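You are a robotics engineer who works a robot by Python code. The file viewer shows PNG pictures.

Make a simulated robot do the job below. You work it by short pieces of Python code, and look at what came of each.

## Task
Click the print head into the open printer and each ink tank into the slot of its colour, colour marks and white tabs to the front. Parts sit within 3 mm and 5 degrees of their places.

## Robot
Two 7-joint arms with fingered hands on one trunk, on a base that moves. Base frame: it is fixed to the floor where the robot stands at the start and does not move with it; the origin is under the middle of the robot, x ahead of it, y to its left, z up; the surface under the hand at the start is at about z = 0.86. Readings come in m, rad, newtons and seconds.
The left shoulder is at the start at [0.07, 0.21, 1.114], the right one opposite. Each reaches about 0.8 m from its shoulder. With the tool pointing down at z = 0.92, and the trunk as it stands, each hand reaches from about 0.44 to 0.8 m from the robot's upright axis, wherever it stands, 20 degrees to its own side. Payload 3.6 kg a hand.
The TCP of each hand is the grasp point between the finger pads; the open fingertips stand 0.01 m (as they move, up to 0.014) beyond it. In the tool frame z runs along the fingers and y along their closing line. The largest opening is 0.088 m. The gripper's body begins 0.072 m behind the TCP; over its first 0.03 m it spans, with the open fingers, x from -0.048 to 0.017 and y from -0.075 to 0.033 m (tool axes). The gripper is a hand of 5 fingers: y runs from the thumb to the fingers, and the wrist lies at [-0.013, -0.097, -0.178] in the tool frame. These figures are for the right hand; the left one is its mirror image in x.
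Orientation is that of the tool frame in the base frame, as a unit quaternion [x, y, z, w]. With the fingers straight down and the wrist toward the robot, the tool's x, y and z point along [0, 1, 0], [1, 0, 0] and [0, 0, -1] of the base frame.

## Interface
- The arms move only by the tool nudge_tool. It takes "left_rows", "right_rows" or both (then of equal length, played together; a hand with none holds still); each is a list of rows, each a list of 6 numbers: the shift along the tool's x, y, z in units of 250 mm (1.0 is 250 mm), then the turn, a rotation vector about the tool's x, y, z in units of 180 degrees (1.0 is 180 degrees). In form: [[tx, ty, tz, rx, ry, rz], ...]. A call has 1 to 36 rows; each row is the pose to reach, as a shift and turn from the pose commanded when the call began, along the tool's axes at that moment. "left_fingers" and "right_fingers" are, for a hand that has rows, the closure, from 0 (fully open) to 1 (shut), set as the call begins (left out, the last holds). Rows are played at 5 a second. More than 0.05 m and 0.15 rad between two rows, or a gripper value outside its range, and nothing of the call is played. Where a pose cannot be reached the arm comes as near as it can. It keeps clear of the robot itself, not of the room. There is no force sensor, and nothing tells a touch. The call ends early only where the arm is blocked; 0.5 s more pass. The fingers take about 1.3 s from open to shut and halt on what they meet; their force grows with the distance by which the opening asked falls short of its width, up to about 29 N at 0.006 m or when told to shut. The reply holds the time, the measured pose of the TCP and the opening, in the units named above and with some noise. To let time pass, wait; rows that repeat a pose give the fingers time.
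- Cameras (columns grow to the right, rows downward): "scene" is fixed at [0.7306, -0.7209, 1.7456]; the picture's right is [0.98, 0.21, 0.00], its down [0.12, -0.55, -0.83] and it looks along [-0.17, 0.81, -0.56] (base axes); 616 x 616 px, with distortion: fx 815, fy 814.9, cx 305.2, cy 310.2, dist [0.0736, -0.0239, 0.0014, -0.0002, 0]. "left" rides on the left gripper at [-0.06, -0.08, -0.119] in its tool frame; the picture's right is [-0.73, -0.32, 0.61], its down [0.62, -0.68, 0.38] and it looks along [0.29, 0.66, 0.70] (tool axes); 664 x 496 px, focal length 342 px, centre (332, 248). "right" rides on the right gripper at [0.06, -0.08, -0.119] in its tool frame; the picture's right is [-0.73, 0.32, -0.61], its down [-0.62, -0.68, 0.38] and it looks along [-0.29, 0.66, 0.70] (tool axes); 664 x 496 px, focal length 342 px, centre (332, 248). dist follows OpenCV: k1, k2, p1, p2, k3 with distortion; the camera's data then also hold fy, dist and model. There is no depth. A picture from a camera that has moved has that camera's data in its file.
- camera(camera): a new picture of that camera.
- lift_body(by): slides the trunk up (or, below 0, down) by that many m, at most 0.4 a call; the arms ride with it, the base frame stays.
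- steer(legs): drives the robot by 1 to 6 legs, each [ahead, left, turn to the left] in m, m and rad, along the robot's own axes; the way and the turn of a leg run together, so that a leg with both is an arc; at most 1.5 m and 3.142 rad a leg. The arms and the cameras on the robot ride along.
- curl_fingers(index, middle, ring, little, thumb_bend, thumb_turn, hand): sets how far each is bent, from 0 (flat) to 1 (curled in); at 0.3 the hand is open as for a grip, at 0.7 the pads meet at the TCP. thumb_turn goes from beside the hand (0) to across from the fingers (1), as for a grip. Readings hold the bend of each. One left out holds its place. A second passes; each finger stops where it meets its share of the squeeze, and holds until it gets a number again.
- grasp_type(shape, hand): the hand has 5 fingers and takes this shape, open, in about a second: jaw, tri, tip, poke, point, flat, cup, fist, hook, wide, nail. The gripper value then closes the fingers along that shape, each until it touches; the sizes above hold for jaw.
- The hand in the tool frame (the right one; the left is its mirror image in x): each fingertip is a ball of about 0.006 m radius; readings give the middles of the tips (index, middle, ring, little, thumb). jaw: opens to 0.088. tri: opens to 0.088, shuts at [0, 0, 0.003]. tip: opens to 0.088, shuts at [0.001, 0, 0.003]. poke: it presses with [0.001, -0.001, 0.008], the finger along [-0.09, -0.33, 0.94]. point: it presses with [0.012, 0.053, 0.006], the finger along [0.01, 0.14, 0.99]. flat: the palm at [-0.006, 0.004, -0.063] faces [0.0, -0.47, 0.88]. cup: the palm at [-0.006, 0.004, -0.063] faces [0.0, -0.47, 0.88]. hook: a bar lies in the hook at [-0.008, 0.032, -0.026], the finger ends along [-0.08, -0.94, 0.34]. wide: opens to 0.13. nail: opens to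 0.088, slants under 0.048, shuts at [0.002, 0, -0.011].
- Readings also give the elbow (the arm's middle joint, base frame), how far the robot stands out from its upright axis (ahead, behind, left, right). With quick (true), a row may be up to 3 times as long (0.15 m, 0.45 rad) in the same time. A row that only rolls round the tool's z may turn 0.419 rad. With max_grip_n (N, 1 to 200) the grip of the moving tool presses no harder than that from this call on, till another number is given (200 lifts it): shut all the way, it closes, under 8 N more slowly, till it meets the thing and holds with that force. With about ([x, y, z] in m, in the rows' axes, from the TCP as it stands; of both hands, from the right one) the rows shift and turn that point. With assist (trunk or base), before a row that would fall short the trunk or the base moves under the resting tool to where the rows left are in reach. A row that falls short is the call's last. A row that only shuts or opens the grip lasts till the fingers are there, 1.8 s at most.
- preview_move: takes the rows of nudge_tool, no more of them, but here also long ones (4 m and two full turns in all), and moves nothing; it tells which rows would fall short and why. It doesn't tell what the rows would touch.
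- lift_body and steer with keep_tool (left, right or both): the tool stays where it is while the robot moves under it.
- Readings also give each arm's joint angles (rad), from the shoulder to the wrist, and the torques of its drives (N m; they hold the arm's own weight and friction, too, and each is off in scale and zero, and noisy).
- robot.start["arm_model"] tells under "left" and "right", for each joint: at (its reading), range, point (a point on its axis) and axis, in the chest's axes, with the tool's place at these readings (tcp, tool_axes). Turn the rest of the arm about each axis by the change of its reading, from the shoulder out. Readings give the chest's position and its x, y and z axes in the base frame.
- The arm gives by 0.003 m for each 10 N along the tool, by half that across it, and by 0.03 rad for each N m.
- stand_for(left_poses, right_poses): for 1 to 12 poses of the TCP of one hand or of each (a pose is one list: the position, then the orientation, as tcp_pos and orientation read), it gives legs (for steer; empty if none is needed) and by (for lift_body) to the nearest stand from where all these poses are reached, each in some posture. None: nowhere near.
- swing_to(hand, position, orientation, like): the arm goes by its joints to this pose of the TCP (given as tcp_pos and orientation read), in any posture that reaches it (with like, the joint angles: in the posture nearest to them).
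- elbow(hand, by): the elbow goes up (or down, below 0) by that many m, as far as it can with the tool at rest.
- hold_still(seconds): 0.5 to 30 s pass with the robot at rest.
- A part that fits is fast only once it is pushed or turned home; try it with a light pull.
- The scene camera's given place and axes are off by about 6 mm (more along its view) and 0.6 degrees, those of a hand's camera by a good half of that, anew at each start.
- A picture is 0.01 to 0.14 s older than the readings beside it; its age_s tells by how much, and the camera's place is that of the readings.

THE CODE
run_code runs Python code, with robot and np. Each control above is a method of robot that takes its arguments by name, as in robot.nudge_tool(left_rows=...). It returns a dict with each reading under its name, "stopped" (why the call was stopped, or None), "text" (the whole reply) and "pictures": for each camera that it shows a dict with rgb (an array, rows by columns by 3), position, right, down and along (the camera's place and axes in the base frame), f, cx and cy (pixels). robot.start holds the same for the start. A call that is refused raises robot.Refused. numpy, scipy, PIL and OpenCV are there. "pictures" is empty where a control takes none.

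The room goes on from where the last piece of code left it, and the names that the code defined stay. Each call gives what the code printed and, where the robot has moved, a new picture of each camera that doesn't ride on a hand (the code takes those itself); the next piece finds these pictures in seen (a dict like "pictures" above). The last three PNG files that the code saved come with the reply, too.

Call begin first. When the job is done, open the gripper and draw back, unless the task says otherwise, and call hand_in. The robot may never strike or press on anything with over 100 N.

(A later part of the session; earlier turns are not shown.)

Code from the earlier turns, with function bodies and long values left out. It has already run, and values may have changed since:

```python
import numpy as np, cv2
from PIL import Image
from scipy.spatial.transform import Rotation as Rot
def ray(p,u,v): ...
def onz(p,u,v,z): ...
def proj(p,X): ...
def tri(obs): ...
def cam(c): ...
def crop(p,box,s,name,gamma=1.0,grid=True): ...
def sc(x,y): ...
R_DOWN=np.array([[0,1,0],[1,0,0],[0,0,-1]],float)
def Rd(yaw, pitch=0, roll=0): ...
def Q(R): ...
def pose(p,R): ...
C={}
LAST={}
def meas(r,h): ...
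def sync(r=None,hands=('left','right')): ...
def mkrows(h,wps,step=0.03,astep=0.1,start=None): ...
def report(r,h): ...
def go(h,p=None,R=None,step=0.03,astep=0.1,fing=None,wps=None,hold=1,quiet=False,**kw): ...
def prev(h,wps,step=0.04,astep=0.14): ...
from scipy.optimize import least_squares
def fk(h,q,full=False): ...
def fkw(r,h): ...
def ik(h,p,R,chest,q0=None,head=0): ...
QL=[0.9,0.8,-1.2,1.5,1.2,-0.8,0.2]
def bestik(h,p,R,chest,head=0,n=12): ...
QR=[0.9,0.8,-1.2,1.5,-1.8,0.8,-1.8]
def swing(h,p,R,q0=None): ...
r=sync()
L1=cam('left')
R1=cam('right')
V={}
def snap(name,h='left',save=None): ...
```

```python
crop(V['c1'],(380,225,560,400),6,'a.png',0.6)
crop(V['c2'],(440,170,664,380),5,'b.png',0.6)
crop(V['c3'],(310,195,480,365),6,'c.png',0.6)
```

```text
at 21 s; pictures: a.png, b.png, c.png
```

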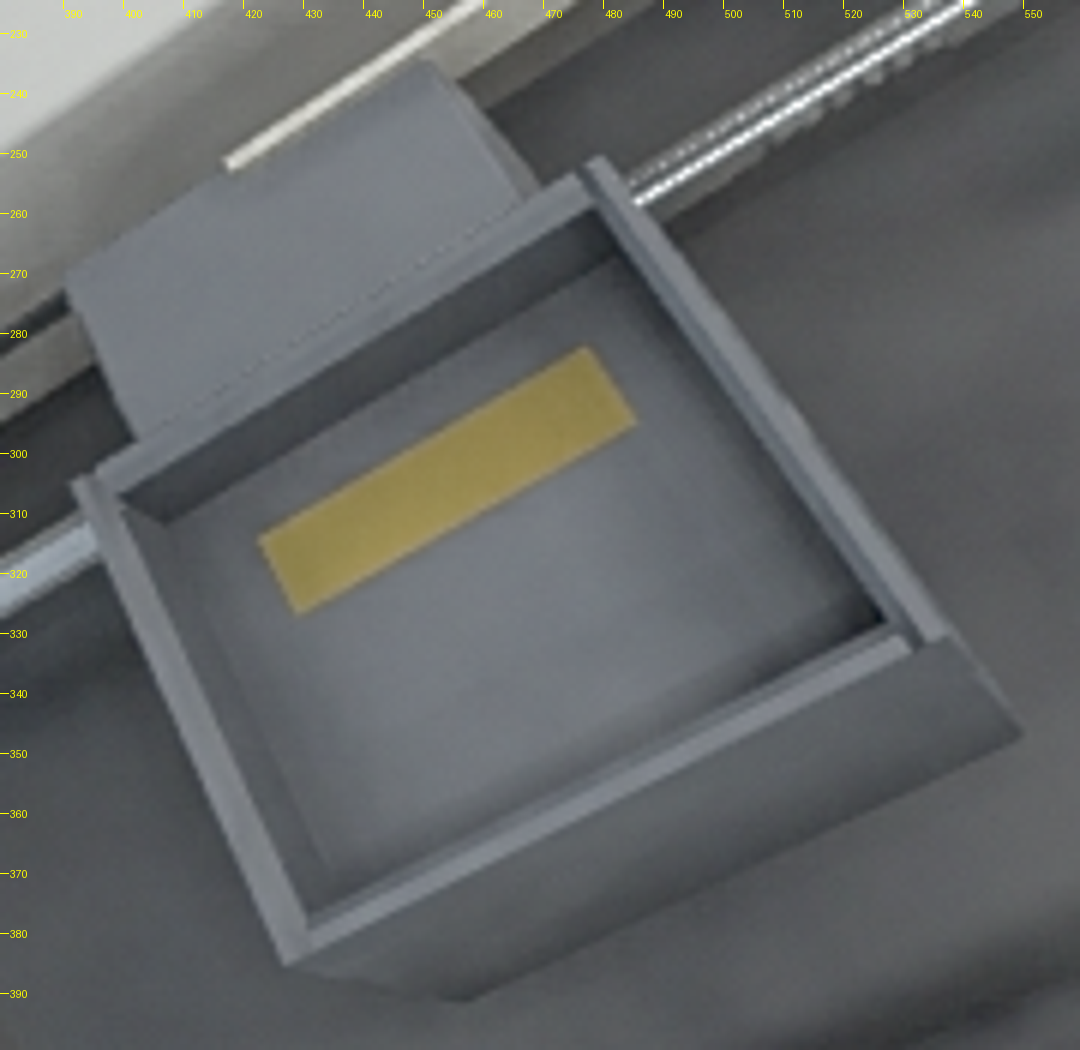

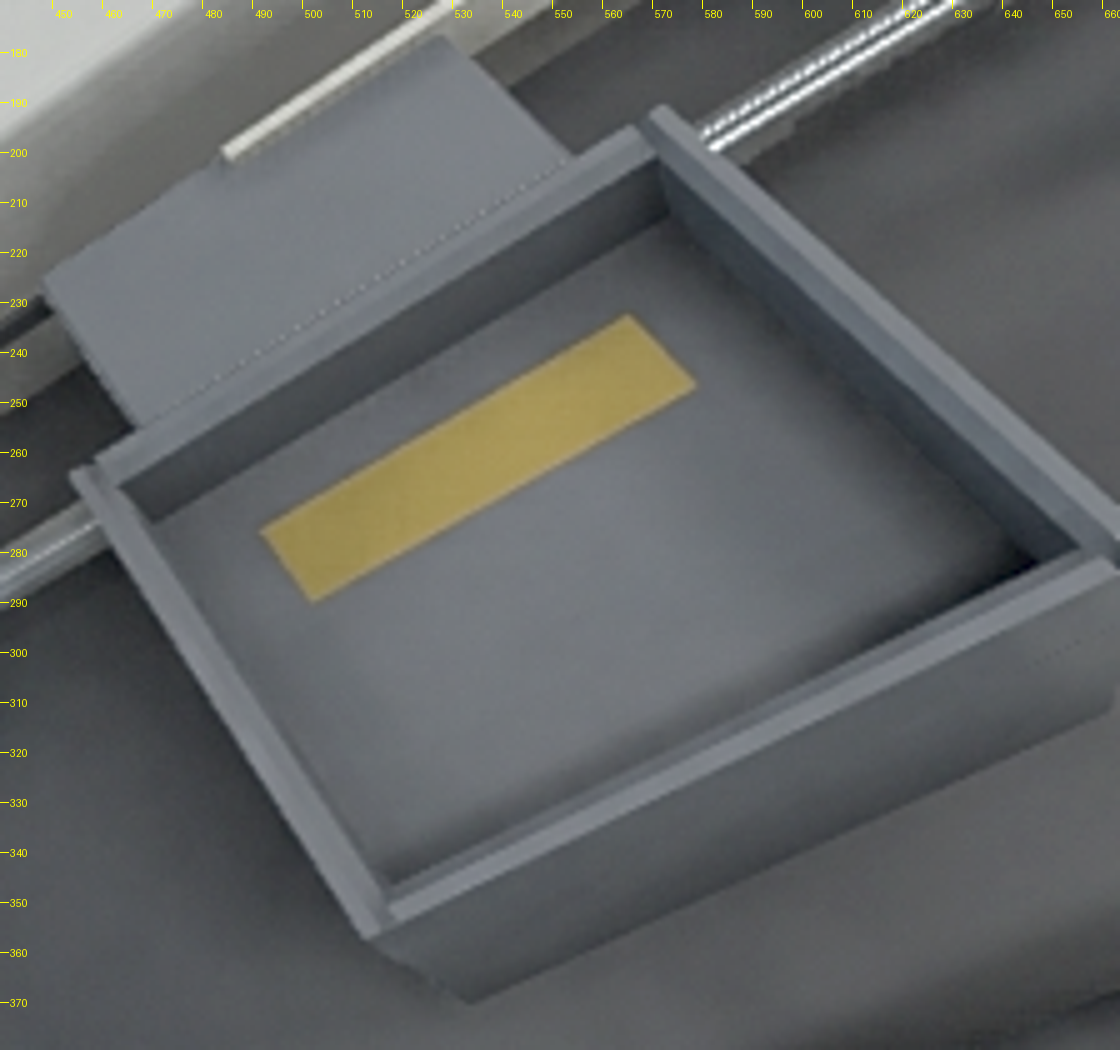

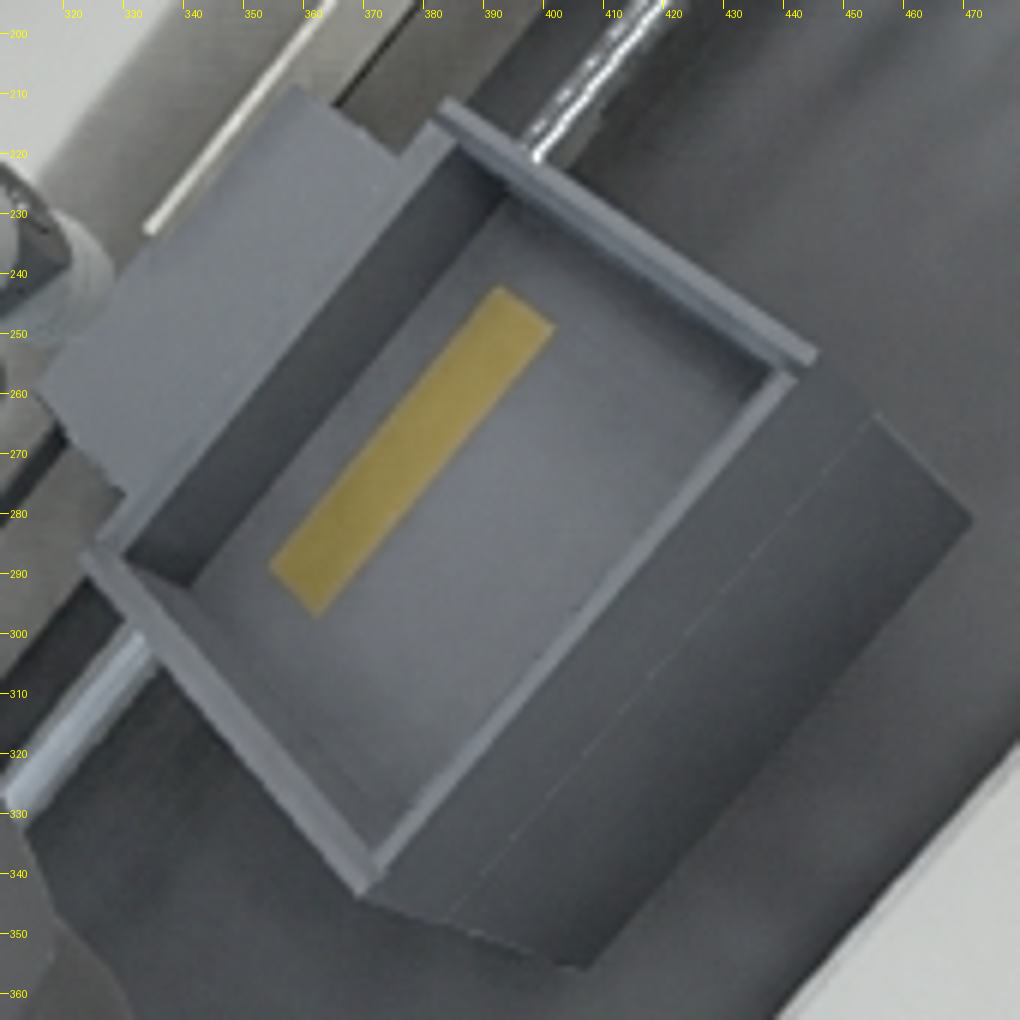

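```python
OBS={}
def add(view,box,s,d):
    for n,(x,y) in d.items(): OBS.setdefault(n,{})[view]=(box[0]+x/s-.5,box[1]+y/s-.5)
add('c1',(380,225),6,dict(g1=(258,540),g2=(586,346),g3=(637,422),g4=(299,615),oBL=(73,482),oBR=(601,155),oFR=(949,633),oFL=(284,966),bFR=(1024,733),bFL=(466,1002),fBL=(164,524),kL=(65,276),kR=(428,59)))
add('c2',(440,170),5,dict(g1=(260,532),g2=(629,313),g3=(698,383),g4=(312,603),oBL=(69,471),oBR=(664,104),oFL=(365,939),bFL=(472,1004),fBL=(155,525),fBR=(673,213),kL=(43,282),kR=(440,34)))
add('c3',(310,195),6,dict(g1=(269,567),g2=(500,285),g3=(556,327),g4=(317,617),oBL=(80,558),oBR=(449,97),oFR=(819,353),oFL=(360,897),bFR=(973,520),bFL=(585,969),fBL=(188,587),fBR=(510,197),kL=(38,386),kR=(297,84)))
for n,o in OBS.items(): print(n,*tri([(V[v],*uv) for v,uv in o.items()]))
```

```text
g1 [0.7396 0.6003 0.9605] [[0.1, -0.4], [-0.4, 1.6], [-0.0, -0.9]]
g2 [0.7356 0.5506 0.9602] [[0.1, -0.6], [-0.4, 2.0], [-0.2, -1.0]]
g3 [0.7236 0.5516 0.9606] [[0.0, -0.7], [-0.2, 2.0], [-0.2, -0.9]]
g4 [0.7279 0.6011 0.9605] [[-0.2, -0.5], [-0.3, 1.6], [0.2, -1.0]]
oBL [0.7539 0.6139 0.9776] [[0.1, -0.6], [-0.4, 1.9], [-0.1, -1.1]]
oBR [0.7465 0.5345 0.9781] [[-0.1, -0.4], [-0.2, 1.6], [-0.0, -0.8]]
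oFR [0.6803 0.5405 0.9766] [[-0.6, 0.1], [0.4, -0.2]]
oFL [0.6871 0.6198 0.9783] [[0.3, -0.8], [-0.6, 2.4], [-0.0, -1.2]]
bFR [0.6809 0.5415 0.9199] [[-0.7, 0.0], [0.5, -0.2]]
bFL [0.6873 0.6187 0.9216] [[-0.5, -0.6], [-0.3, 1.7], [0.5, -1.1]]
fBL [0.749  0.6101 0.9611] [[0.5, -0.3], [-0.5, 1.2], [-0.3, -0.7]]
kL [0.7815 0.6003 0.9765] [[0.3, -0.2], [-0.3, 0.9], [-0.2, -0.5]]
kR [0.7741 0.5427 0.9757] [[-0.1, -0.4], [-0.1, 1.5], [-0.1, -0.7]]
fBR [0.7431 0.5389 0.9602] [[-1.1, 2.1], [0.2, -1.7]]
at 21 s; pictures: none, as the robot has not moved
```

```python
def gold(p,guess=None):
    a=p['rgb'].astype(float); y=(a[...,0]+a[...,1])/2-a[...,2]
    G=np.array([[0.7396,0.6003,0.9605],[0.7356,0.5506,0.9602],[0.7236,0.5516,0.9606],[0.7279,0.6011,0.9605]])
    uv=proj(p,G)
    from scipy.ndimage import map_coordinates,label
    m=y>25; lab,n=label(m); c=uv.mean(0).round().astype(int)
    if not(0<=c[0]<664 and 0<=c[1]<496): return None
    ids=lab[max(c[1]-5,0):c[1]+6,max(c[0]-5,0):c[0]+6]; ids=ids[ids>0]
    if len(ids)==0: return None
    ys,xs=np.nonzero(lab==np.bincount(ids).argmax())
    uv=uv+np.array([xs.mean(),ys.mean()])-uv.mean(0)
    for it in range(2):
        Ls=[]
        for i in range(4):
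            A,B=uv[i],uv[(i+1)%4]; d=(B-A)/np.linalg.norm(B-A); nn=np.array([d[1],-d[0]])
            if nn@((A+B)/2-uv.mean(0))<0: nn=-nn
            pts=[]
            for t in np.linspace(.2,.8,15):
                P=A+(B-A)*t; s=np.linspace(-3.5,3.5,29); pr=map_coordinates(y,[P[1]+s*nn[1],P[0]+s*nn[0]],order=1)
                hi,lo=pr[:4].mean(),pr[-4:].mean()
                pts.append(P+nn*(-3.625+0.25*((pr-lo)/(hi-lo)).sum()))
            pts=np.array(pts); c0=pts.mean(0); dd=np.linalg.svd(pts-c0)[2][0] if i%2==0 else d
            Ls.append((c0,dd))
        new=[]
        for i in range(4):
            (a0,d0),(a1,d1)=Ls[i-1],Ls[i]; t=np.linalg.solve(np.c_[d0,-d1],a1-a0); new.append(a0+t[0]*d0)
        uv=np.array(new)
    return uv
for v in ['c1','c2','c3']: print(gold(V[v]).ravel(),[np.round(OBS[g][v],1) for g in ['g1','g2','g3','g4']])
W=[([0.70,0.60,1.07],Rd(-45)),([0.70,0.58,1.07],Rd(-80)),([0.66,0.56,1.12],Rd(-60,15)),([0.72,0.62,1.05],Rd(-5)),([0.70,0.62,1.07],Rd(25)),([0.66,0.66,1.10],Rd(10,20)),([0.72,0.60,1.08],Rd(-5,10,-20)),([0.70,0.58,1.04],Rd(-5))]
prev('left',W)
```

```text
[422.4453 314.3595 477.3844 282.1666 485.8688 294.8695 429.1628 327.1394] [array([422.5, 314.5]), array([477.2, 282.2]), array([485.7, 294.8]), array([429.3, 327. ])]
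[491.5261 275.526  565.2604 232.5703 579.183  246.5489 502.1199 289.9719] [array([491.5, 275.9]), array([565.3, 232.1]), array([579.1, 246.1]), array([501.9, 290.1])]
[354.2285 288.8456 392.6942 242.0549 402.0876 249.189  362.5781 297.2838] [array([354.3, 289. ]), array([392.8, 242. ]), array([402.2, 249. ]), array([362.3, 297.3])]
left hand would fall short: row 9, 10 (row 9: joint 3, 6 at its end (1 is at the shoulder); short by 0.003 m and 0.122 rad; another posture of the arm reaches the last pose; with assist the robot looks for a place from which the rows are in reach)
left fingertips at the last pose, as now bent (base frame): [[0.747, 0.57, 1.04], [0.749, 0.584, 1.038], [0.75, 0.598, 1.041], [0.749, 0.611, 1.057], [0.649, 0.584, 1.04]]
at 21 s; pictures: scene
```

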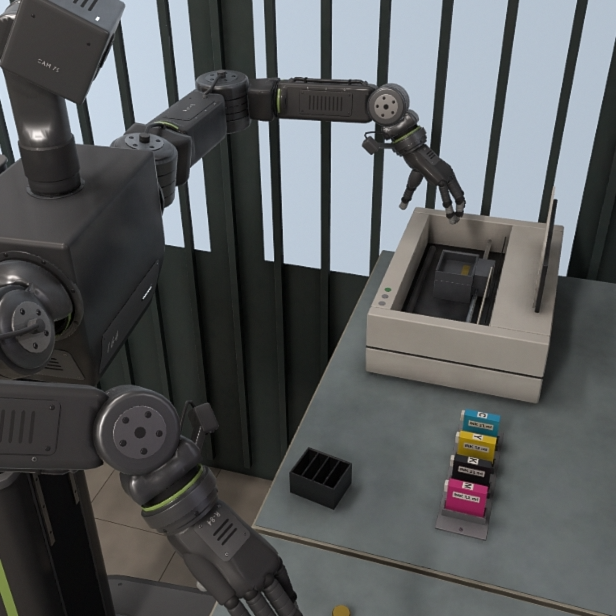

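```python
W=[([0.70,0.60,1.07],Rd(-45)),([0.70,0.58,1.07],Rd(-75)),([0.66,0.56,1.12],Rd(-60,15)),([0.72,0.62,1.05],Rd(-5)),([0.70,0.62,1.06],Rd(12,5)),([0.66,0.66,1.10],Rd(10,20)),([0.72,0.60,1.08],Rd(-5,10,-15)),([0.70,0.58,1.04],Rd(-5))]
ims=[]
for i,(p,R) in enumerate(W):
    r=go('left',p,R)
    if r['stopped']: break
    s=snap(f'c{4+i}'); print(r['left_elbow'],r['left_joint angles'])
    ims.append(s['rgb'])
def mosaic(ims,name,nc=3,s=0.6):
    h,w=ims[0].shape[:2]; nr=(len(ims)+nc-1)//nc
    M=np.zeros((nr*h,nc*w,3),np.uint8)
    for i,a in enumerate(ims): M[i//nc*h:(i//nc+1)*h,i%nc*w:(i%nc+1)*w]=a
    Image.fromarray(M).resize((int(nc*w*s),int(nr*h*s)),Image.LANCZOS).save(name)
mosaic(ims,'a.png',3,0.75)
```

```text
[left t=22.5] tcp [0.6978 0.5982 1.0715] err mm [-2.2 -1.8  1.5] deg [-0.12 -0.3  -0.23] w 0.0875 stop None
[0.3537, 0.6014, 1.2334] [1.426, 1.312, -1.332, 1.159, 2.039, -1.269, -1.012]
[left t=24.8] tcp [0.6958 0.5798 1.0707] err mm [-4.2 -0.2  0.7] deg [-0.04 -0.58  1.1 ] w 0.0875 stop None
[0.4118, 0.5644, 1.301] [2.068, 1.021, -2.525, 0.897, 2.763, -1.401, -1.735]
[left t=26.8] tcp [0.6591 0.5583 1.12  ] err mm [-0.9 -1.7  0. ] deg [-0.06 -0.29  0.79] w 0.0875 stop None
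[0.3119, 0.6117, 1.2644] [2.344, 1.412, -2.368, 1.306, 2.559, -1.267, -1.332]
[left t=30.0] tcp [0.7167 0.6187 1.0524] err mm [-3.3 -1.3  2.4] deg [-0.1  -0.4   0.87] w 0.0875 stop None
[0.3291, 0.6075, 1.258] [2.065, 1.375, -2.183, 1.403, 1.747, -0.812, -0.105]
[left t=31.8] tcp [0.6968 0.6196 1.0627] err mm [-3.2 -0.4  2.7] deg [ 0.01 -0.14  1.09] w 0.0875 stop None
[0.2885, 0.62, 1.2388] [2.135, 1.52, -2.166, 1.665, 1.272, -0.859, 0.489]
[left t=33.6] tcp [0.656  0.6592 1.1013] err mm [-4.  -0.8  1.3] deg [ 0.3  -0.02  0.93] w 0.0875 stop None
[0.2135, 0.6166, 1.1954] [2.185, 1.819, -2.044, 1.801, 1.21, -0.754, 0.291]
[left t=35.7] tcp [0.7165 0.5985 1.0815] err mm [-3.5 -1.5  1.5] deg [ 0.05 -0.59  1.07] w 0.0875 stop None
[0.305, 0.6146, 1.2455] [2.077, 1.459, -2.15, 1.403, 2.11, -0.744, -0.304]
[left t=37.6] tcp [0.6981 0.5794 1.0409] err mm [-1.9 -0.6  0.9] deg [ 0.14 -0.49  1.11] w 0.0875 stop None
[0.3094, 0.6106, 1.2489] [2.103, 1.452, -2.206, 1.632, 1.543, -0.81, 0.124]
at 38 s; pictures: scene, a.png
```

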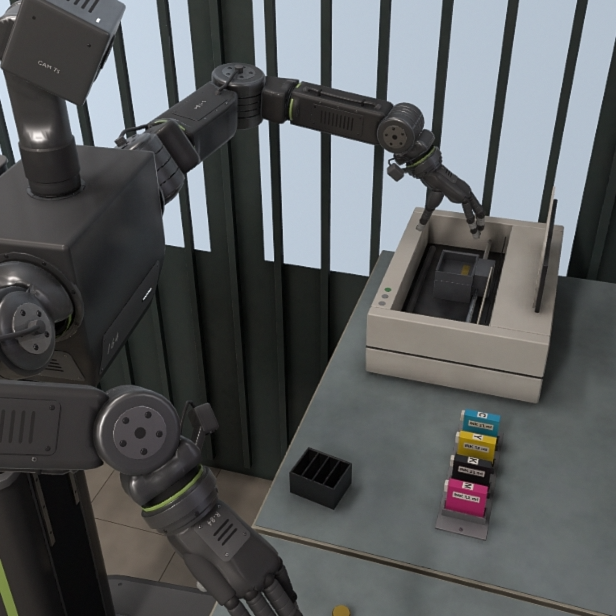

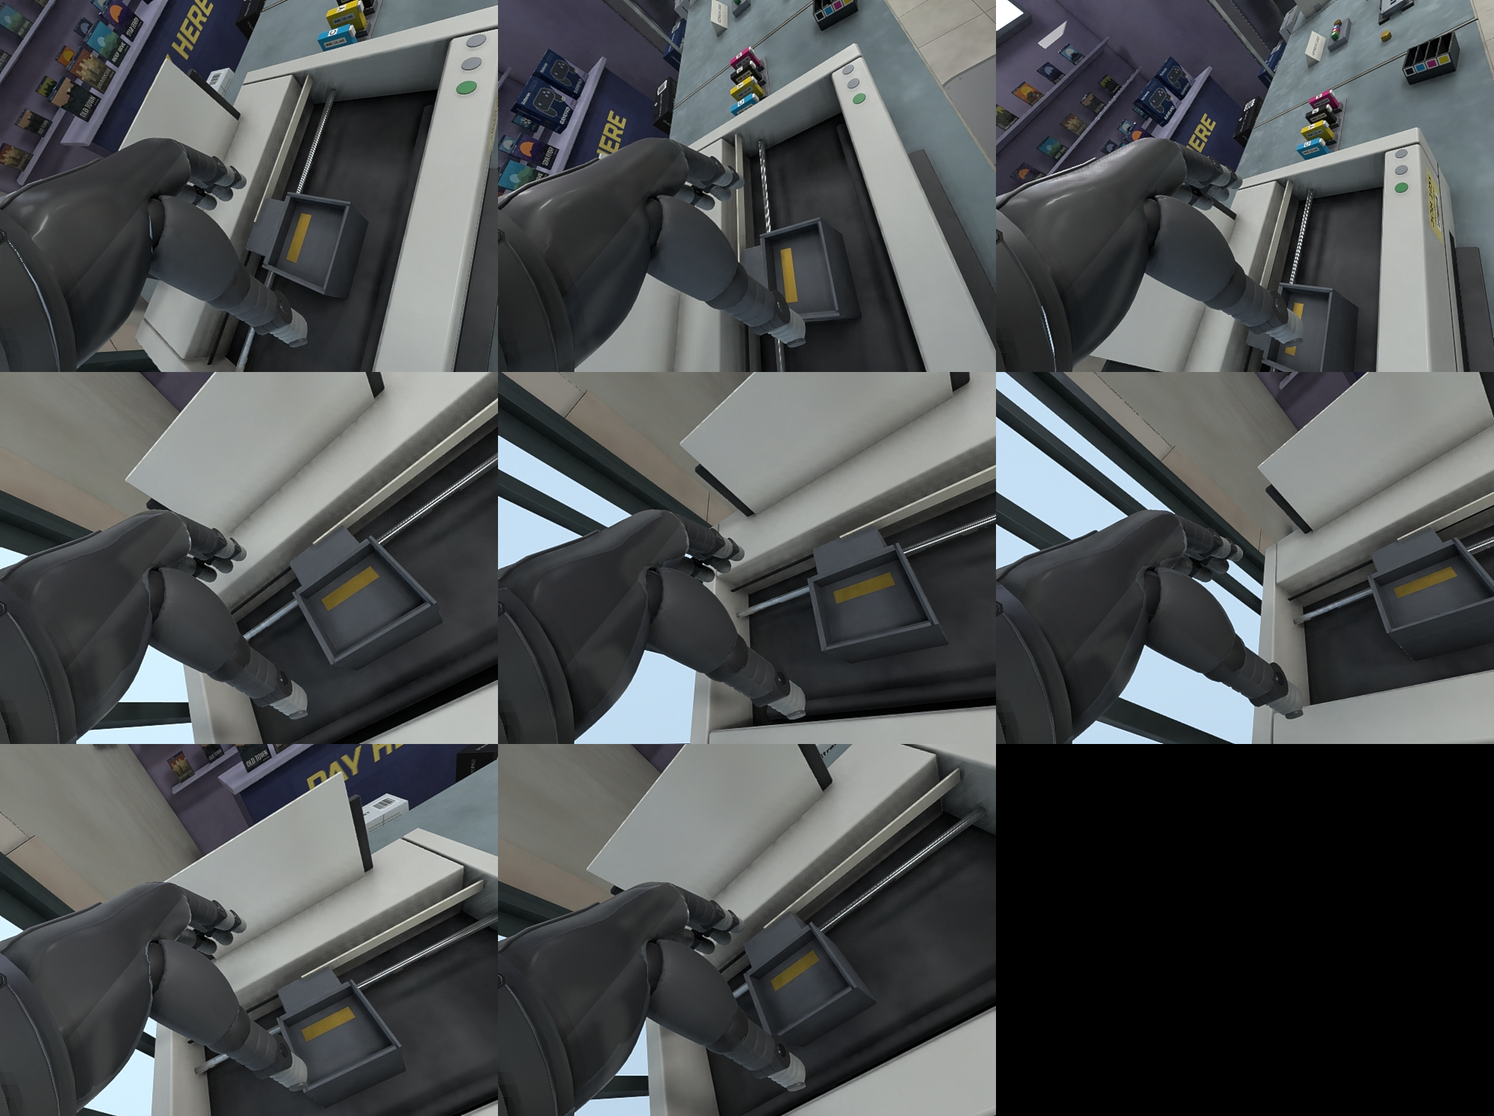

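```python
def cpose(p): 
    R=np.c_[p['right'],p['down'],p['along']]; return np.array(p['position']),Rot.from_matrix(R).as_matrix()
for v,p in V.items():
    t,R=meas(p['rd'],'left'); c,Rc=cpose(p); tf,Rf=fkw(p['rd'],'left')
    print(v,R.T@(c-t)*1e3,Rot.from_matrix(R.T@Rc).as_rotvec(degrees=True),'|',Rf.T@(c-tf)*1e3,Rot.from_matrix(Rf.T@Rc).as_rotvec(degrees=True))
for v,p in V.items():
    if v=='c6': continue
    g=gold(p)
    for i in range(4): OBS[f'g{i+1}'][v]=tuple(g[i])
for n in ['g1','g2','g3','g4']: print(n,*tri([(V[v],*uv) for v,uv in OBS[n].items()]))
```

```text
c1 [ -60.469   -81.369  -119.3996] [ -39.1432  -45.6065 -136.0397] | [ -57.8051  -78.3691 -119.2373] [ -39.0742  -45.3865 -136.2467]
c2 [ -61.248   -79.849  -118.4021] [ -39.4289  -45.809  -136.0676] | [ -59.8479  -77.6703 -118.6122] [ -39.223   -45.6026 -136.1696]
c3 [ -60.986   -81.6163 -118.9504] [ -39.363   -45.7553 -135.9843] | [ -58.7274  -79.5041 -119.032 ] [ -39.0118  -45.6345 -136.1528]
c4 [ -61.808   -80.8659 -118.4614] [ -39.354   -45.6285 -136.0162] | [ -60.0218  -81.2047 -117.1537] [ -39.2277  -45.7252 -136.2676]
c5 [ -60.6363  -79.2173 -119.3131] [ -39.3685  -45.6171 -136.1241] | [ -59.3072  -79.4519 -117.6584] [ -39.3513  -45.8922 -136.0513]
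c6 [ -61.8098  -80.5047 -119.9898] [ -39.4583  -45.6288 -136.1277] | [ -57.9028  -80.2937 -119.5648] [ -39.2263  -45.7168 -136.2174]
c7 [ -59.5127  -81.2913 -118.5128] [ -39.4179  -45.4737 -136.1212] | [ -58.8478  -78.9422 -116.4243] [ -39.1338  -45.3779 -136.0682]
c8 [ -58.7178  -82.0847 -119.1078] [ -39.3209  -45.5942 -136.1835] | [ -58.8122  -78.7264 -116.3638] [ -39.3008  -45.436  -136.1255]
c9 [ -59.8059  -81.0418 -120.1248] [ -39.1621  -45.6133 -136.2477] | [ -58.7716  -78.9191 -116.9139] [ -39.1271  -45.5284 -136.2841]
c10 [ -60.1383  -80.8788 -119.5202] [ -39.1924  -45.6577 -136.09  ] | [ -57.9051  -79.0071 -117.0355] [ -39.2535  -45.6284 -136.1658]
c11 [ -60.9347  -81.0373 -119.0736] [ -39.4064  -45.681  -136.1226] | [ -57.7162  -78.0108 -116.8274] [ -39.3093  -45.6547 -136.3817]
g1 [0.7404 0.6006 0.9586] [[0.4, -0.3], [-0.7, 2.2], [0.6, -0.3], [0.9, -0.7], [3.9, -1.3], [-0.8, -1.3], [-0.8, -2.1], [-1.4, -0.4], [-1.7, -0.7], [0.1, -0.6]]
g2 [0.7362 0.5507 0.9583] [[0.1, -0.3], [-0.8, 2.3], [0.5, -0.3], [1.0, -0.7], [3.5, -1.2], [-1.1, -1.3], [-1.0, -2.2], [-1.5, -0.3], [-1.7, -0.7], [0.2, -0.6]]
g3 [0.724  0.5517 0.9588] [[0.1, -0.3], [-0.7, 2.4], [0.5, -0.3], [0.9, -0.8], [3.5, -1.2], [-1.1, -1.3], [-1.0, -2.3], [-1.5, -0.4], [-1.8, -0.9], [0.2, -0.6]]
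g4 [0.7283 0.6014 0.9587] [[0.3, -0.4], [-0.6, 2.3], [0.6, -0.3], [1.0, -0.7], [4.0, -1.3], [-0.9, -1.5], [-0.8, -2.1], [-1.4, -0.4], [-1.6, -0.7], [0.1, -0.6]]
at 38 s; pictures: none, as the robot has not moved
```

```python
def corr(p,m):
    c,Rc=cpose(p); R2=Rc@Rot.from_rotvec(m[3:6]).as_matrix(); c2=c+Rc@m[:3]
    q=dict(p); q.update(position=c2,right=R2[:,0],down=R2[:,1],along=R2[:,2])
    if len(m)>6: q['f']=p['f']*(1+m[6])
    return q
def BA(names,views=None,perview=None,usef=False):
    X0=[tri([(V[v],*uv) for v,uv in OBS[n].items()])[0] for n in names]
    vs=sorted({v for n in names for v in OBS[n]})
    nm=7 if usef else 6
    def f(x):
        m=x[:nm]; X=x[nm:nm+3*len(names)].reshape(-1,3); res=[m[:3]/0.004*.3,m[3:6]/0.007*.3]
        cs={v:corr(V[v],m) for v in vs}
        if perview:
            d=x[nm+3*len(names):].reshape(-1,6)
            cs={v:corr(cs[v],d[i]) for i,v in enumerate(vs)}
            res+=[(d[:,:3]/perview[0]*.3).ravel(),(d[:,3:]/perview[1]*.3).ravel()]
        for n,Xi in zip(names,X):
            for v,uv in OBS[n].items(): res.append(proj(cs[v],Xi)[0]-uv)
        return np.concatenate(res)
    x0=np.r_[np.zeros(nm),np.ravel(X0),np.zeros(6*len(vs) if perview else 0)]
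    s=least_squares(f,x0,x_scale=0.001)
    cov=np.linalg.inv(s.jac.T@s.jac)*.09
    print('mount',s.x[:3]*1e3,np.degrees(s.x[3:6]),s.x[6:nm],'sd',np.sqrt(np.diag(cov))[:3]*1e3,np.degrees(np.sqrt(np.diag(cov))[3:6]))
    return s,vs
s,vs=BA(['g1','g2','g3','g4'])
m=s.x[:6]
for n in OBS: print(n,*tri([(corr(V[v],m),*uv) for v,uv in OBS[n].items()]))
```

```text
mount [ 1.2969 -2.8733  1.1454] [0.0935 0.1878 0.5695] [] sd [0.3544 0.4735 0.3148] [0.0996 0.0834 0.0615]
g1 [0.7415 0.5977 0.9584] [[0.8, 0.1], [-0.2, 2.0], [-0.3, 0.3], [-0.9, -0.4], [0.8, -0.4], [-0.5, -1.0], [0.4, -1.3], [-0.1, -0.5], [-0.3, 0.5], [0.3, 0.5]]
g2 [0.7366 0.5481 0.9583] [[0.7, 0.2], [-0.0, 2.0], [-0.5, 0.3], [-0.8, -0.3], [0.6, -0.2], [-0.6, -1.0], [0.6, -1.3], [0.1, -0.6], [-0.3, 0.5], [0.5, 0.4]]
g3 [0.7245 0.5492 0.9588] [[0.7, 0.2], [0.1, 2.1], [-0.5, 0.3], [-1.0, -0.3], [0.5, -0.2], [-0.6, -1.0], [0.7, -1.3], [0.2, -0.6], [-0.4, 0.4], [0.5, 0.6]]
g4 [0.7295 0.5987 0.9586] [[0.8, 0.1], [-0.2, 2.0], [-0.4, 0.3], [-1.0, -0.4], [0.6, -0.4], [-0.6, -1.1], [0.4, -1.2], [-0.1, -0.4], [-0.2, 0.6], [0.3, 0.5]]
oBL [0.7562 0.611  0.9759] [[0.7, -0.6], [-0.3, 1.4], [-0.6, -0.4]]
oBR [0.7481 0.5313 0.9759] [[0.7, -0.5], [-0.1, 1.1], [-0.6, -0.1]]
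oFR [0.6816 0.5378 0.9751] [[0.6, -0.1], [-0.5, 0.3]]
oFL [0.6892 0.6176 0.9766] [[1.0, -0.8], [-0.5, 1.8], [-0.7, -0.5]]
bFR [0.6819 0.5391 0.9183] [[0.3, -0.0], [-0.2, 0.1]]
bFL [0.6893 0.6167 0.9198] [[0.1, -0.5], [-0.2, 1.2], [-0.1, -0.5]]
fBL [0.7512 0.6073 0.9593] [[1.1, -0.3], [-0.4, 0.7], [-0.8, -0.1]]
kL [0.7837 0.5971 0.9747] [[0.8, -0.3], [-0.2, 0.4], [-0.7, 0.1]]
kR [0.7759 0.5393 0.9735] [[0.6, -0.6], [0.1, 1.0], [-0.7, -0.0]]
fBR [0.7452 0.5354 0.9568] [[-0.8, 1.4], [0.1, -1.1]]
at 38 s; pictures: none, as the robot has not moved
```

```python
def resync(h,n=1):
    r=LAST['r']; p,R=meas(r,h)
    C[h]=(p,R)
resync('left')
W=[([0.70,0.56,1.10],Rd(-5)),([0.72,0.28,1.10],Rd(-5)),([0.76,0.26,1.0],Rd(-5))]
prev('left',W)
r=go('left',wps=W); s1=snap('t1',save='a.png'); print(r['left_joint angles'])
r=go('left',[0.76,0.16,0.99],Rd(-5)); s2=snap('t2',save='b.png'); print(r['left_joint angles'])
r=go('left',[0.74,0.20,1.0],Rd(-60)); s3=snap('t3',save='c.png'); print(r['left_joint angles'])
```

```text
every row is in reach
left fingertips at the last pose, as now bent (base frame): [[0.806, 0.249, 0.999], [0.808, 0.263, 0.998], [0.81, 0.277, 1.001], [0.809, 0.29, 1.017], [0.708, 0.263, 1.0]]
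[left t=43.0] tcp [0.7593 0.2607 1.0011] err mm [-0.7  0.7  1.1] deg [ 0.1   0.4  -0.11] w 0.0875 stop None
[1.794, 0.735, -2.049, 1.794, 1.021, -0.901, 1.241]
[left t=45.0] tcp [0.7588 0.1591 0.99  ] err mm [-1.2 -0.9  0. ] deg [ 0.1   0.4  -0.03] w 0.0875 stop None
[1.742, 0.459, -2.002, 1.702, 0.998, -0.997, 1.422]
[left t=48.1] tcp [0.7388 0.1984 1.0026] err mm [-1.2 -1.6  2.6] deg [-0.2  0.3 -0.2] w 0.0875 stop None
[1.705, 0.702, -1.932, 1.616, 1.836, -0.66, -0.271]
at 49 s; pictures: scene, a.png, b.png, c.png
```

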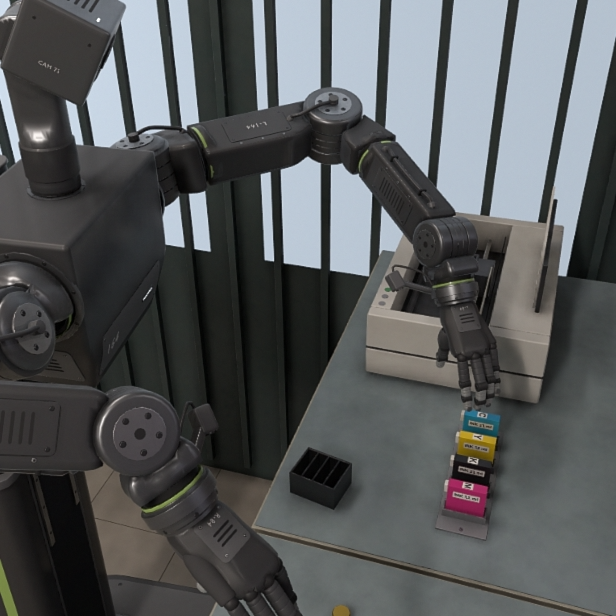

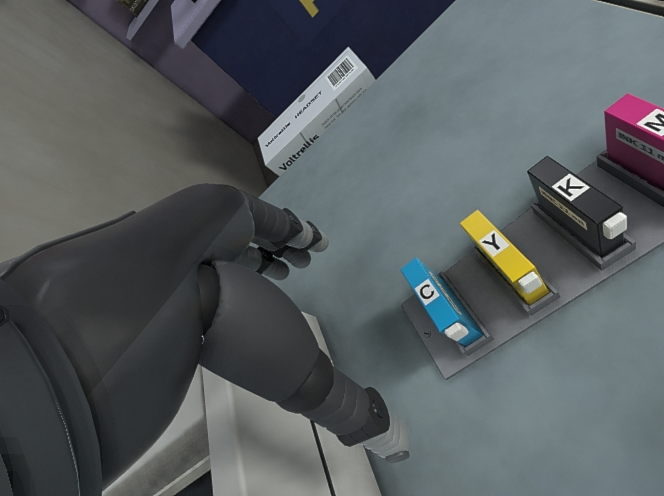

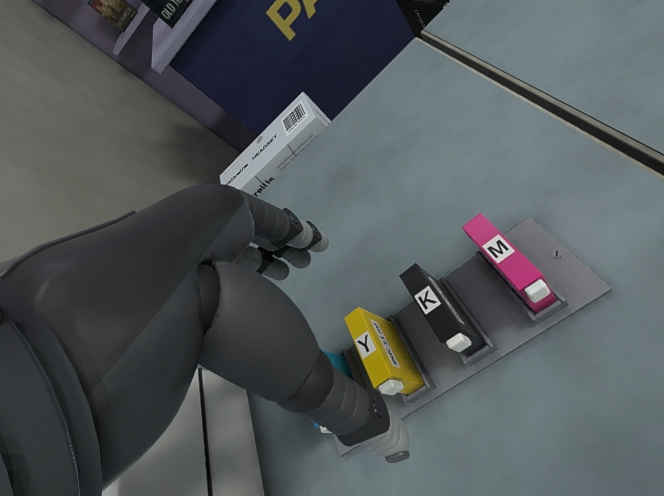

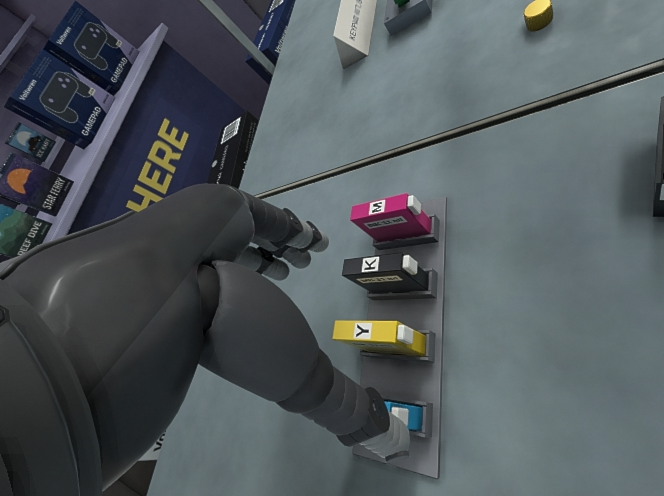

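```python
crop(V['t1'],(390,140,664,390),4.5,'a.png',0.7)
crop(V['t2'],(330,200,600,420),4.5,'b.png',0.7)
crop(V['t3'],(320,180,470,380),6,'c.png',0.7)
```

```text
at 49 s; pictures: a.png, b.png, c.png
```

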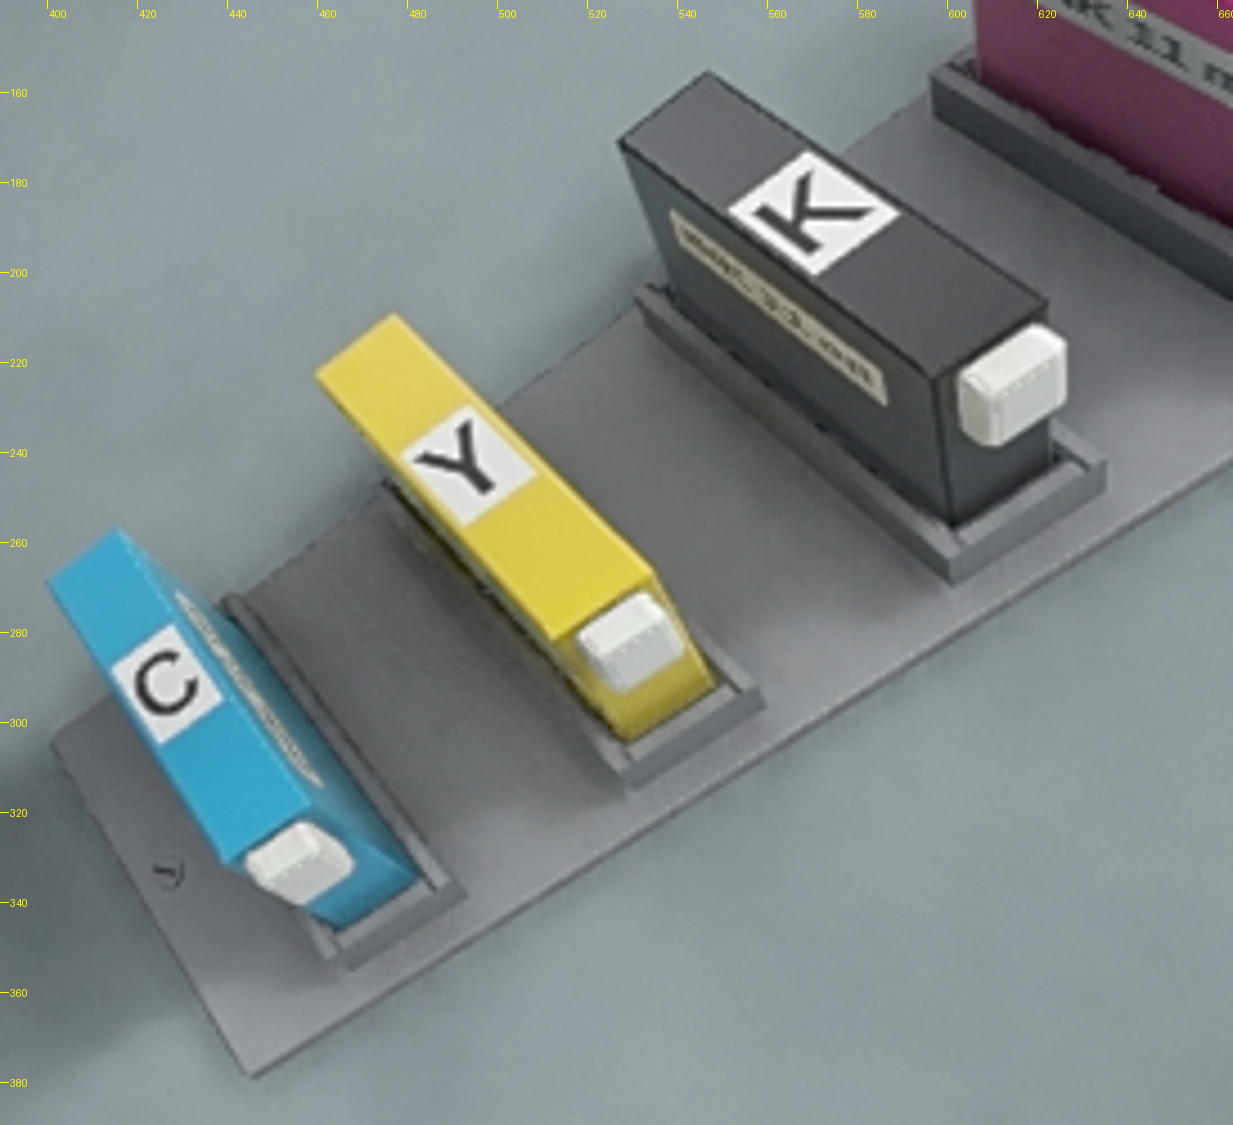

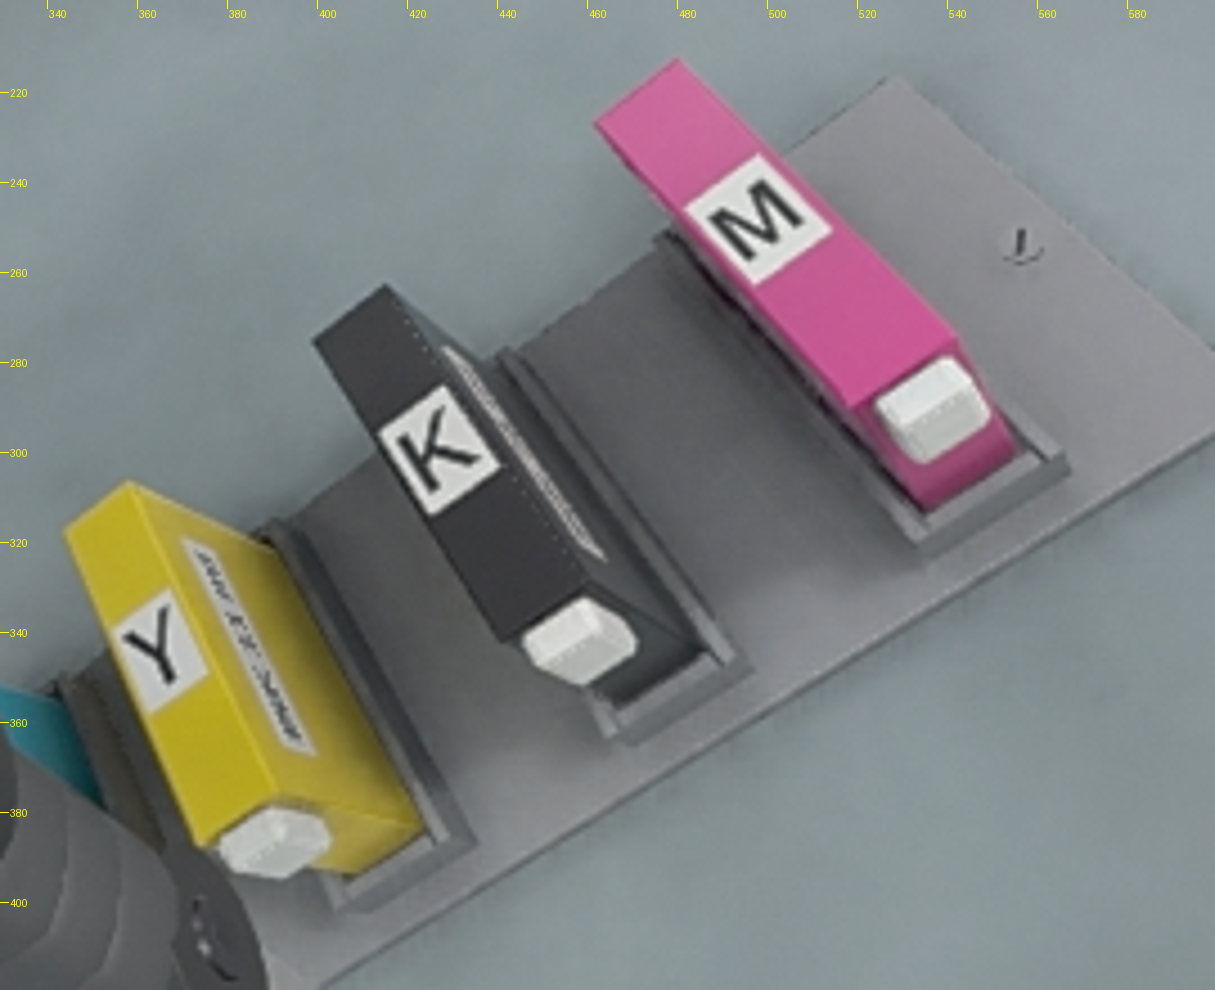

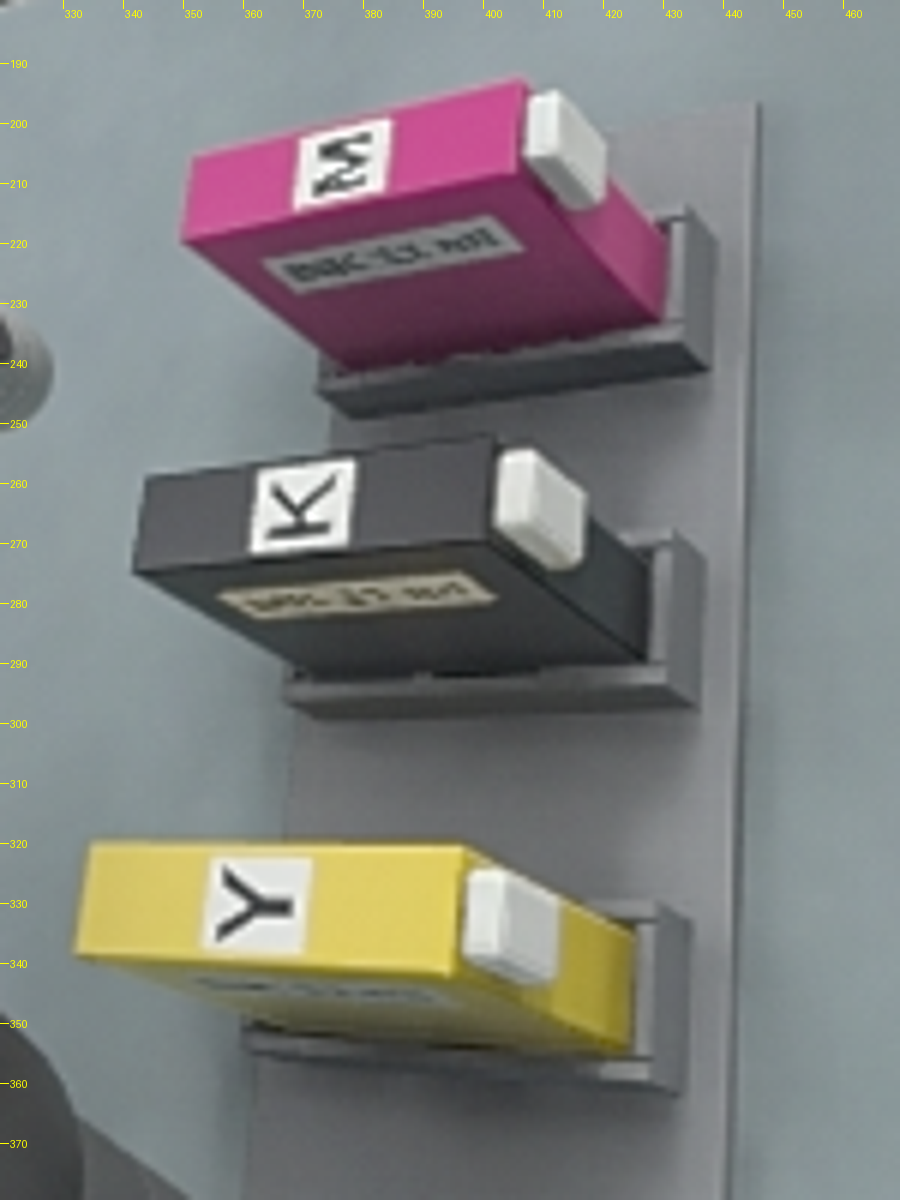

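```python
add('t1',(390,140),4.5,dict(CBL=(46,583),CBR=(120,526),CFL=(226,863),CFR=(311,803),YBL=(314,375),YBR=(394,312),YFL=(554,641),YFR=(653,575),KBL=(616,143),KBR=(709,70),KFL=(934,378),KFR=(1049,301)))
add('t2',(330,200),4.5,dict(YBL=(63,531),YBR=(129,480),YFL=(197,847),YFR=(278,793),KBL=(312,341),KBR=(386,283),KFL=(502,643),KFR=(590,581),MBL=(593,123),MBR=(679,57),MFL=(849,408),MFR=(957,338)))
add('t3',(320,180),6,dict(MBL=(181,242),MBR=(192,157),MFL=(520,173),MFR=(526,78),KBL=(132,573),KBR=(146,477),KFL=(490,540),KFR=(496,432),YBL=(74,954),YBR=(91,842),YFL=(455,976),YFR=(465,845)))
add('t1',(390,140),4.5,dict(rKo=(1105,462),rKb=(1106,487),rKLb=(954,585)))
add('t2',(330,200),4.5,dict(rKo=(733,653),rKb=(753,670),rKLb=(630,745)))
add('t3',(320,180),6,dict(rKo=(676,528),rKb=(704,560),rKLb=(699,707)))
names=['g1','g2','g3','g4']+[a+b for a in 'YKM' for b in ['BL','BR','FL','FR']]
s,vs=BA(names,perview=(0.0006,0.0015))
m=s.x[:6]
for n in list(OBS)[14:]:
    if len(OBS[n])>1: print(n,*tri([(corr(V[v],m),*uv) for v,uv in OBS[n].items()]))
r=go('left',[0.60,0.20,1.0],Rd(-60)); snap('h1',save='a.png'); print(r['left_joint angles'])
r=go('left',[0.56,0.13,0.98],Rd(-104)); snap('h2',save='b.png'); print(r['left_joint angles'])
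r=go('left',[0.60,0.10,0.97],Rd(-104)); snap('h3',save='c.png'); print(r['left_joint angles'])
```

```text
mount [-0.1404 -1.2621  0.6282] [0.3351 0.2377 0.0965] [] sd [1.2372 1.2432 1.4421] [0.2351 0.1927 0.2203]
YBL [0.8045 0.1873 0.9178] [[0.4, -0.1], [-0.3, -0.2], [0.2, 0.3]]
YBR [0.8033 0.1734 0.9178] [[0.5, -0.0], [-0.3, -0.2], [0.1, 0.2]]
YFL [0.7523 0.1924 0.9179] [[0.3, 0.1], [-0.2, -0.3], [0.1, 0.1]]
YFR [0.751  0.1785 0.9178] [[0.7, -0.4], [-0.4, -0.2], [0.2, 0.5]]
KBL [0.7999 0.1376 0.9174] [[0.6, -0.3], [-0.4, -0.2], [0.2, 0.4]]
KBR [0.7987 0.1237 0.9175] [[0.3, -0.0], [-0.3, -0.3], [0.2, 0.1]]
KFL [0.748  0.1422 0.9175] [[0.7, 0.6], [-0.5, -0.6], [-0.1, 0.0]]
KFR [0.7468 0.1286 0.9179] [[0.5, 0.1], [-0.4, -0.3], [0.1, 0.1]]
MBL [0.7954 0.0875 0.9174] [[-0.3, -0.2], [0.3, -0.0]]
MBR [0.7943 0.0735 0.9173] [[-0.6, -0.4], [0.5, -0.1]]
MFL [0.7435 0.0924 0.9169] [[-0.1, -0.1], [0.1, -0.0]]
MFR [0.742  0.0787 0.9175] [[-0.4, -0.3], [0.3, -0.1]]
rKo [0.7428 0.1251 0.873 ] [[0.4, -0.7], [0.1, 0.3], [0.0, 0.4]]
rKb [0.7427 0.1253 0.8629] [[-0.4, 0.6], [-0.3, -0.4], [0.2, -0.4]]
rKLb [0.7448 0.1465 0.8627] [[0.0, -0.0], [-0.1, -0.1], [0.1, 0.0]]
[left t=50.3] tcp [0.5983 0.1994 1.0031] err mm [-1.7 -0.6  3.1] deg [-0.31  0.27 -0.2 ] w 0.0875 stop None
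[1.848, 0.934, -2.093, 2.225, 1.309, -0.609, 0.342]
[left t=52.9] tcp [0.5561 0.1283 0.9825] err mm [-3.9 -1.7  2.5] deg [-0.07  0.36 -0.25] w 0.0875 stop None
[1.688, 0.686, -1.939, 2.042, 1.948, -0.723, -0.719]
[left t=54.4] tcp [0.5966 0.0973 0.9716] err mm [-3.4 -2.7  1.6] deg [-0.19  0.37 -0.25] w 0.0875 stop None
[1.616, 0.553, -1.88, 1.834, 2.002, -0.766, -0.794]
at 55 s; pictures: scene, a.png, b.png, c.png
```

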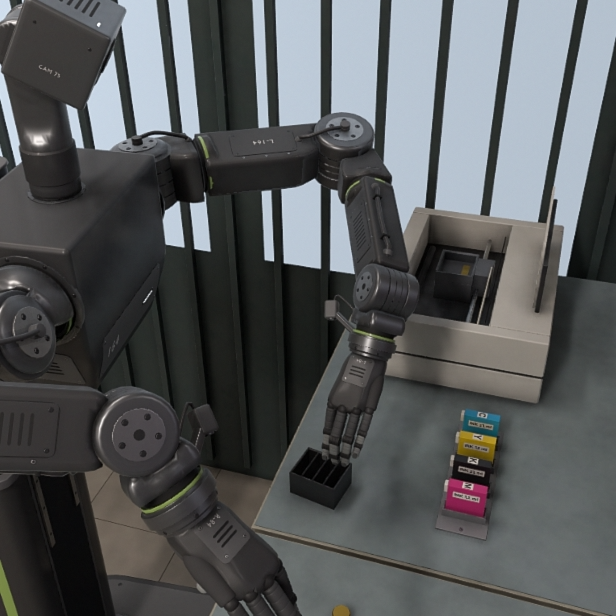

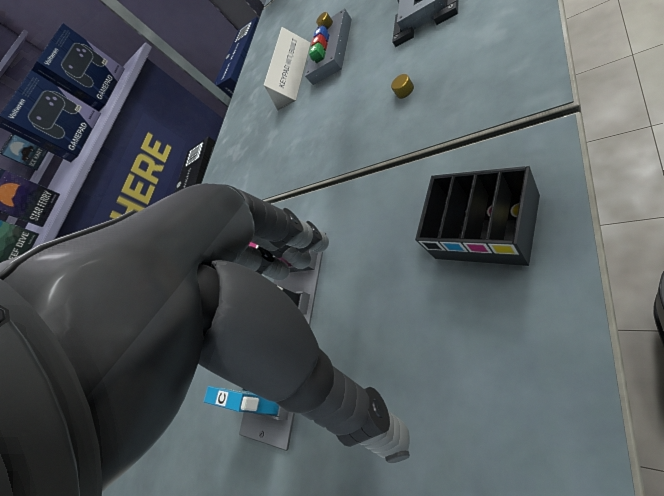

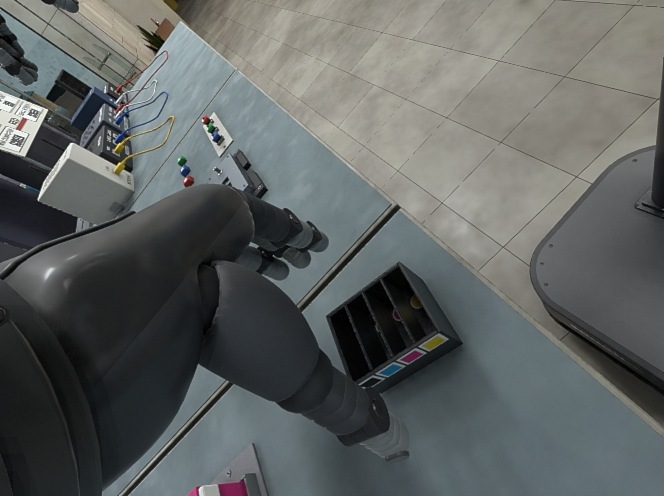

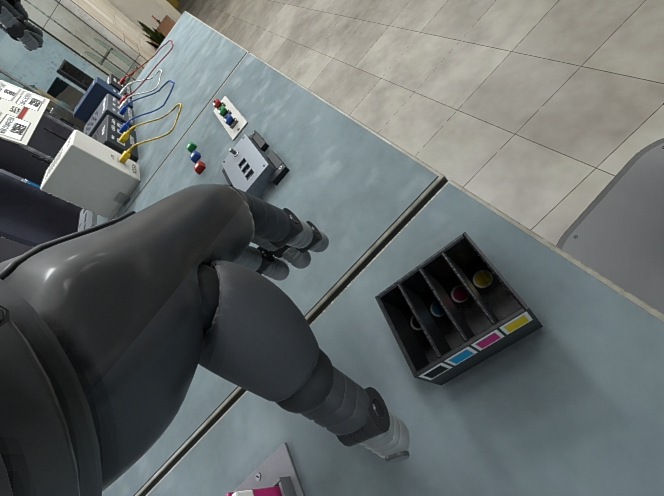

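```python
crop(V['h1'],(405,155,555,275),7,'a.png',0.55)
crop(V['h2'],(315,250,475,410),7,'b.png',0.55)
crop(V['h3'],(365,222,555,395),6,'c.png',0.55)
```

```text
at 55 s; pictures: a.png, b.png, c.png
```

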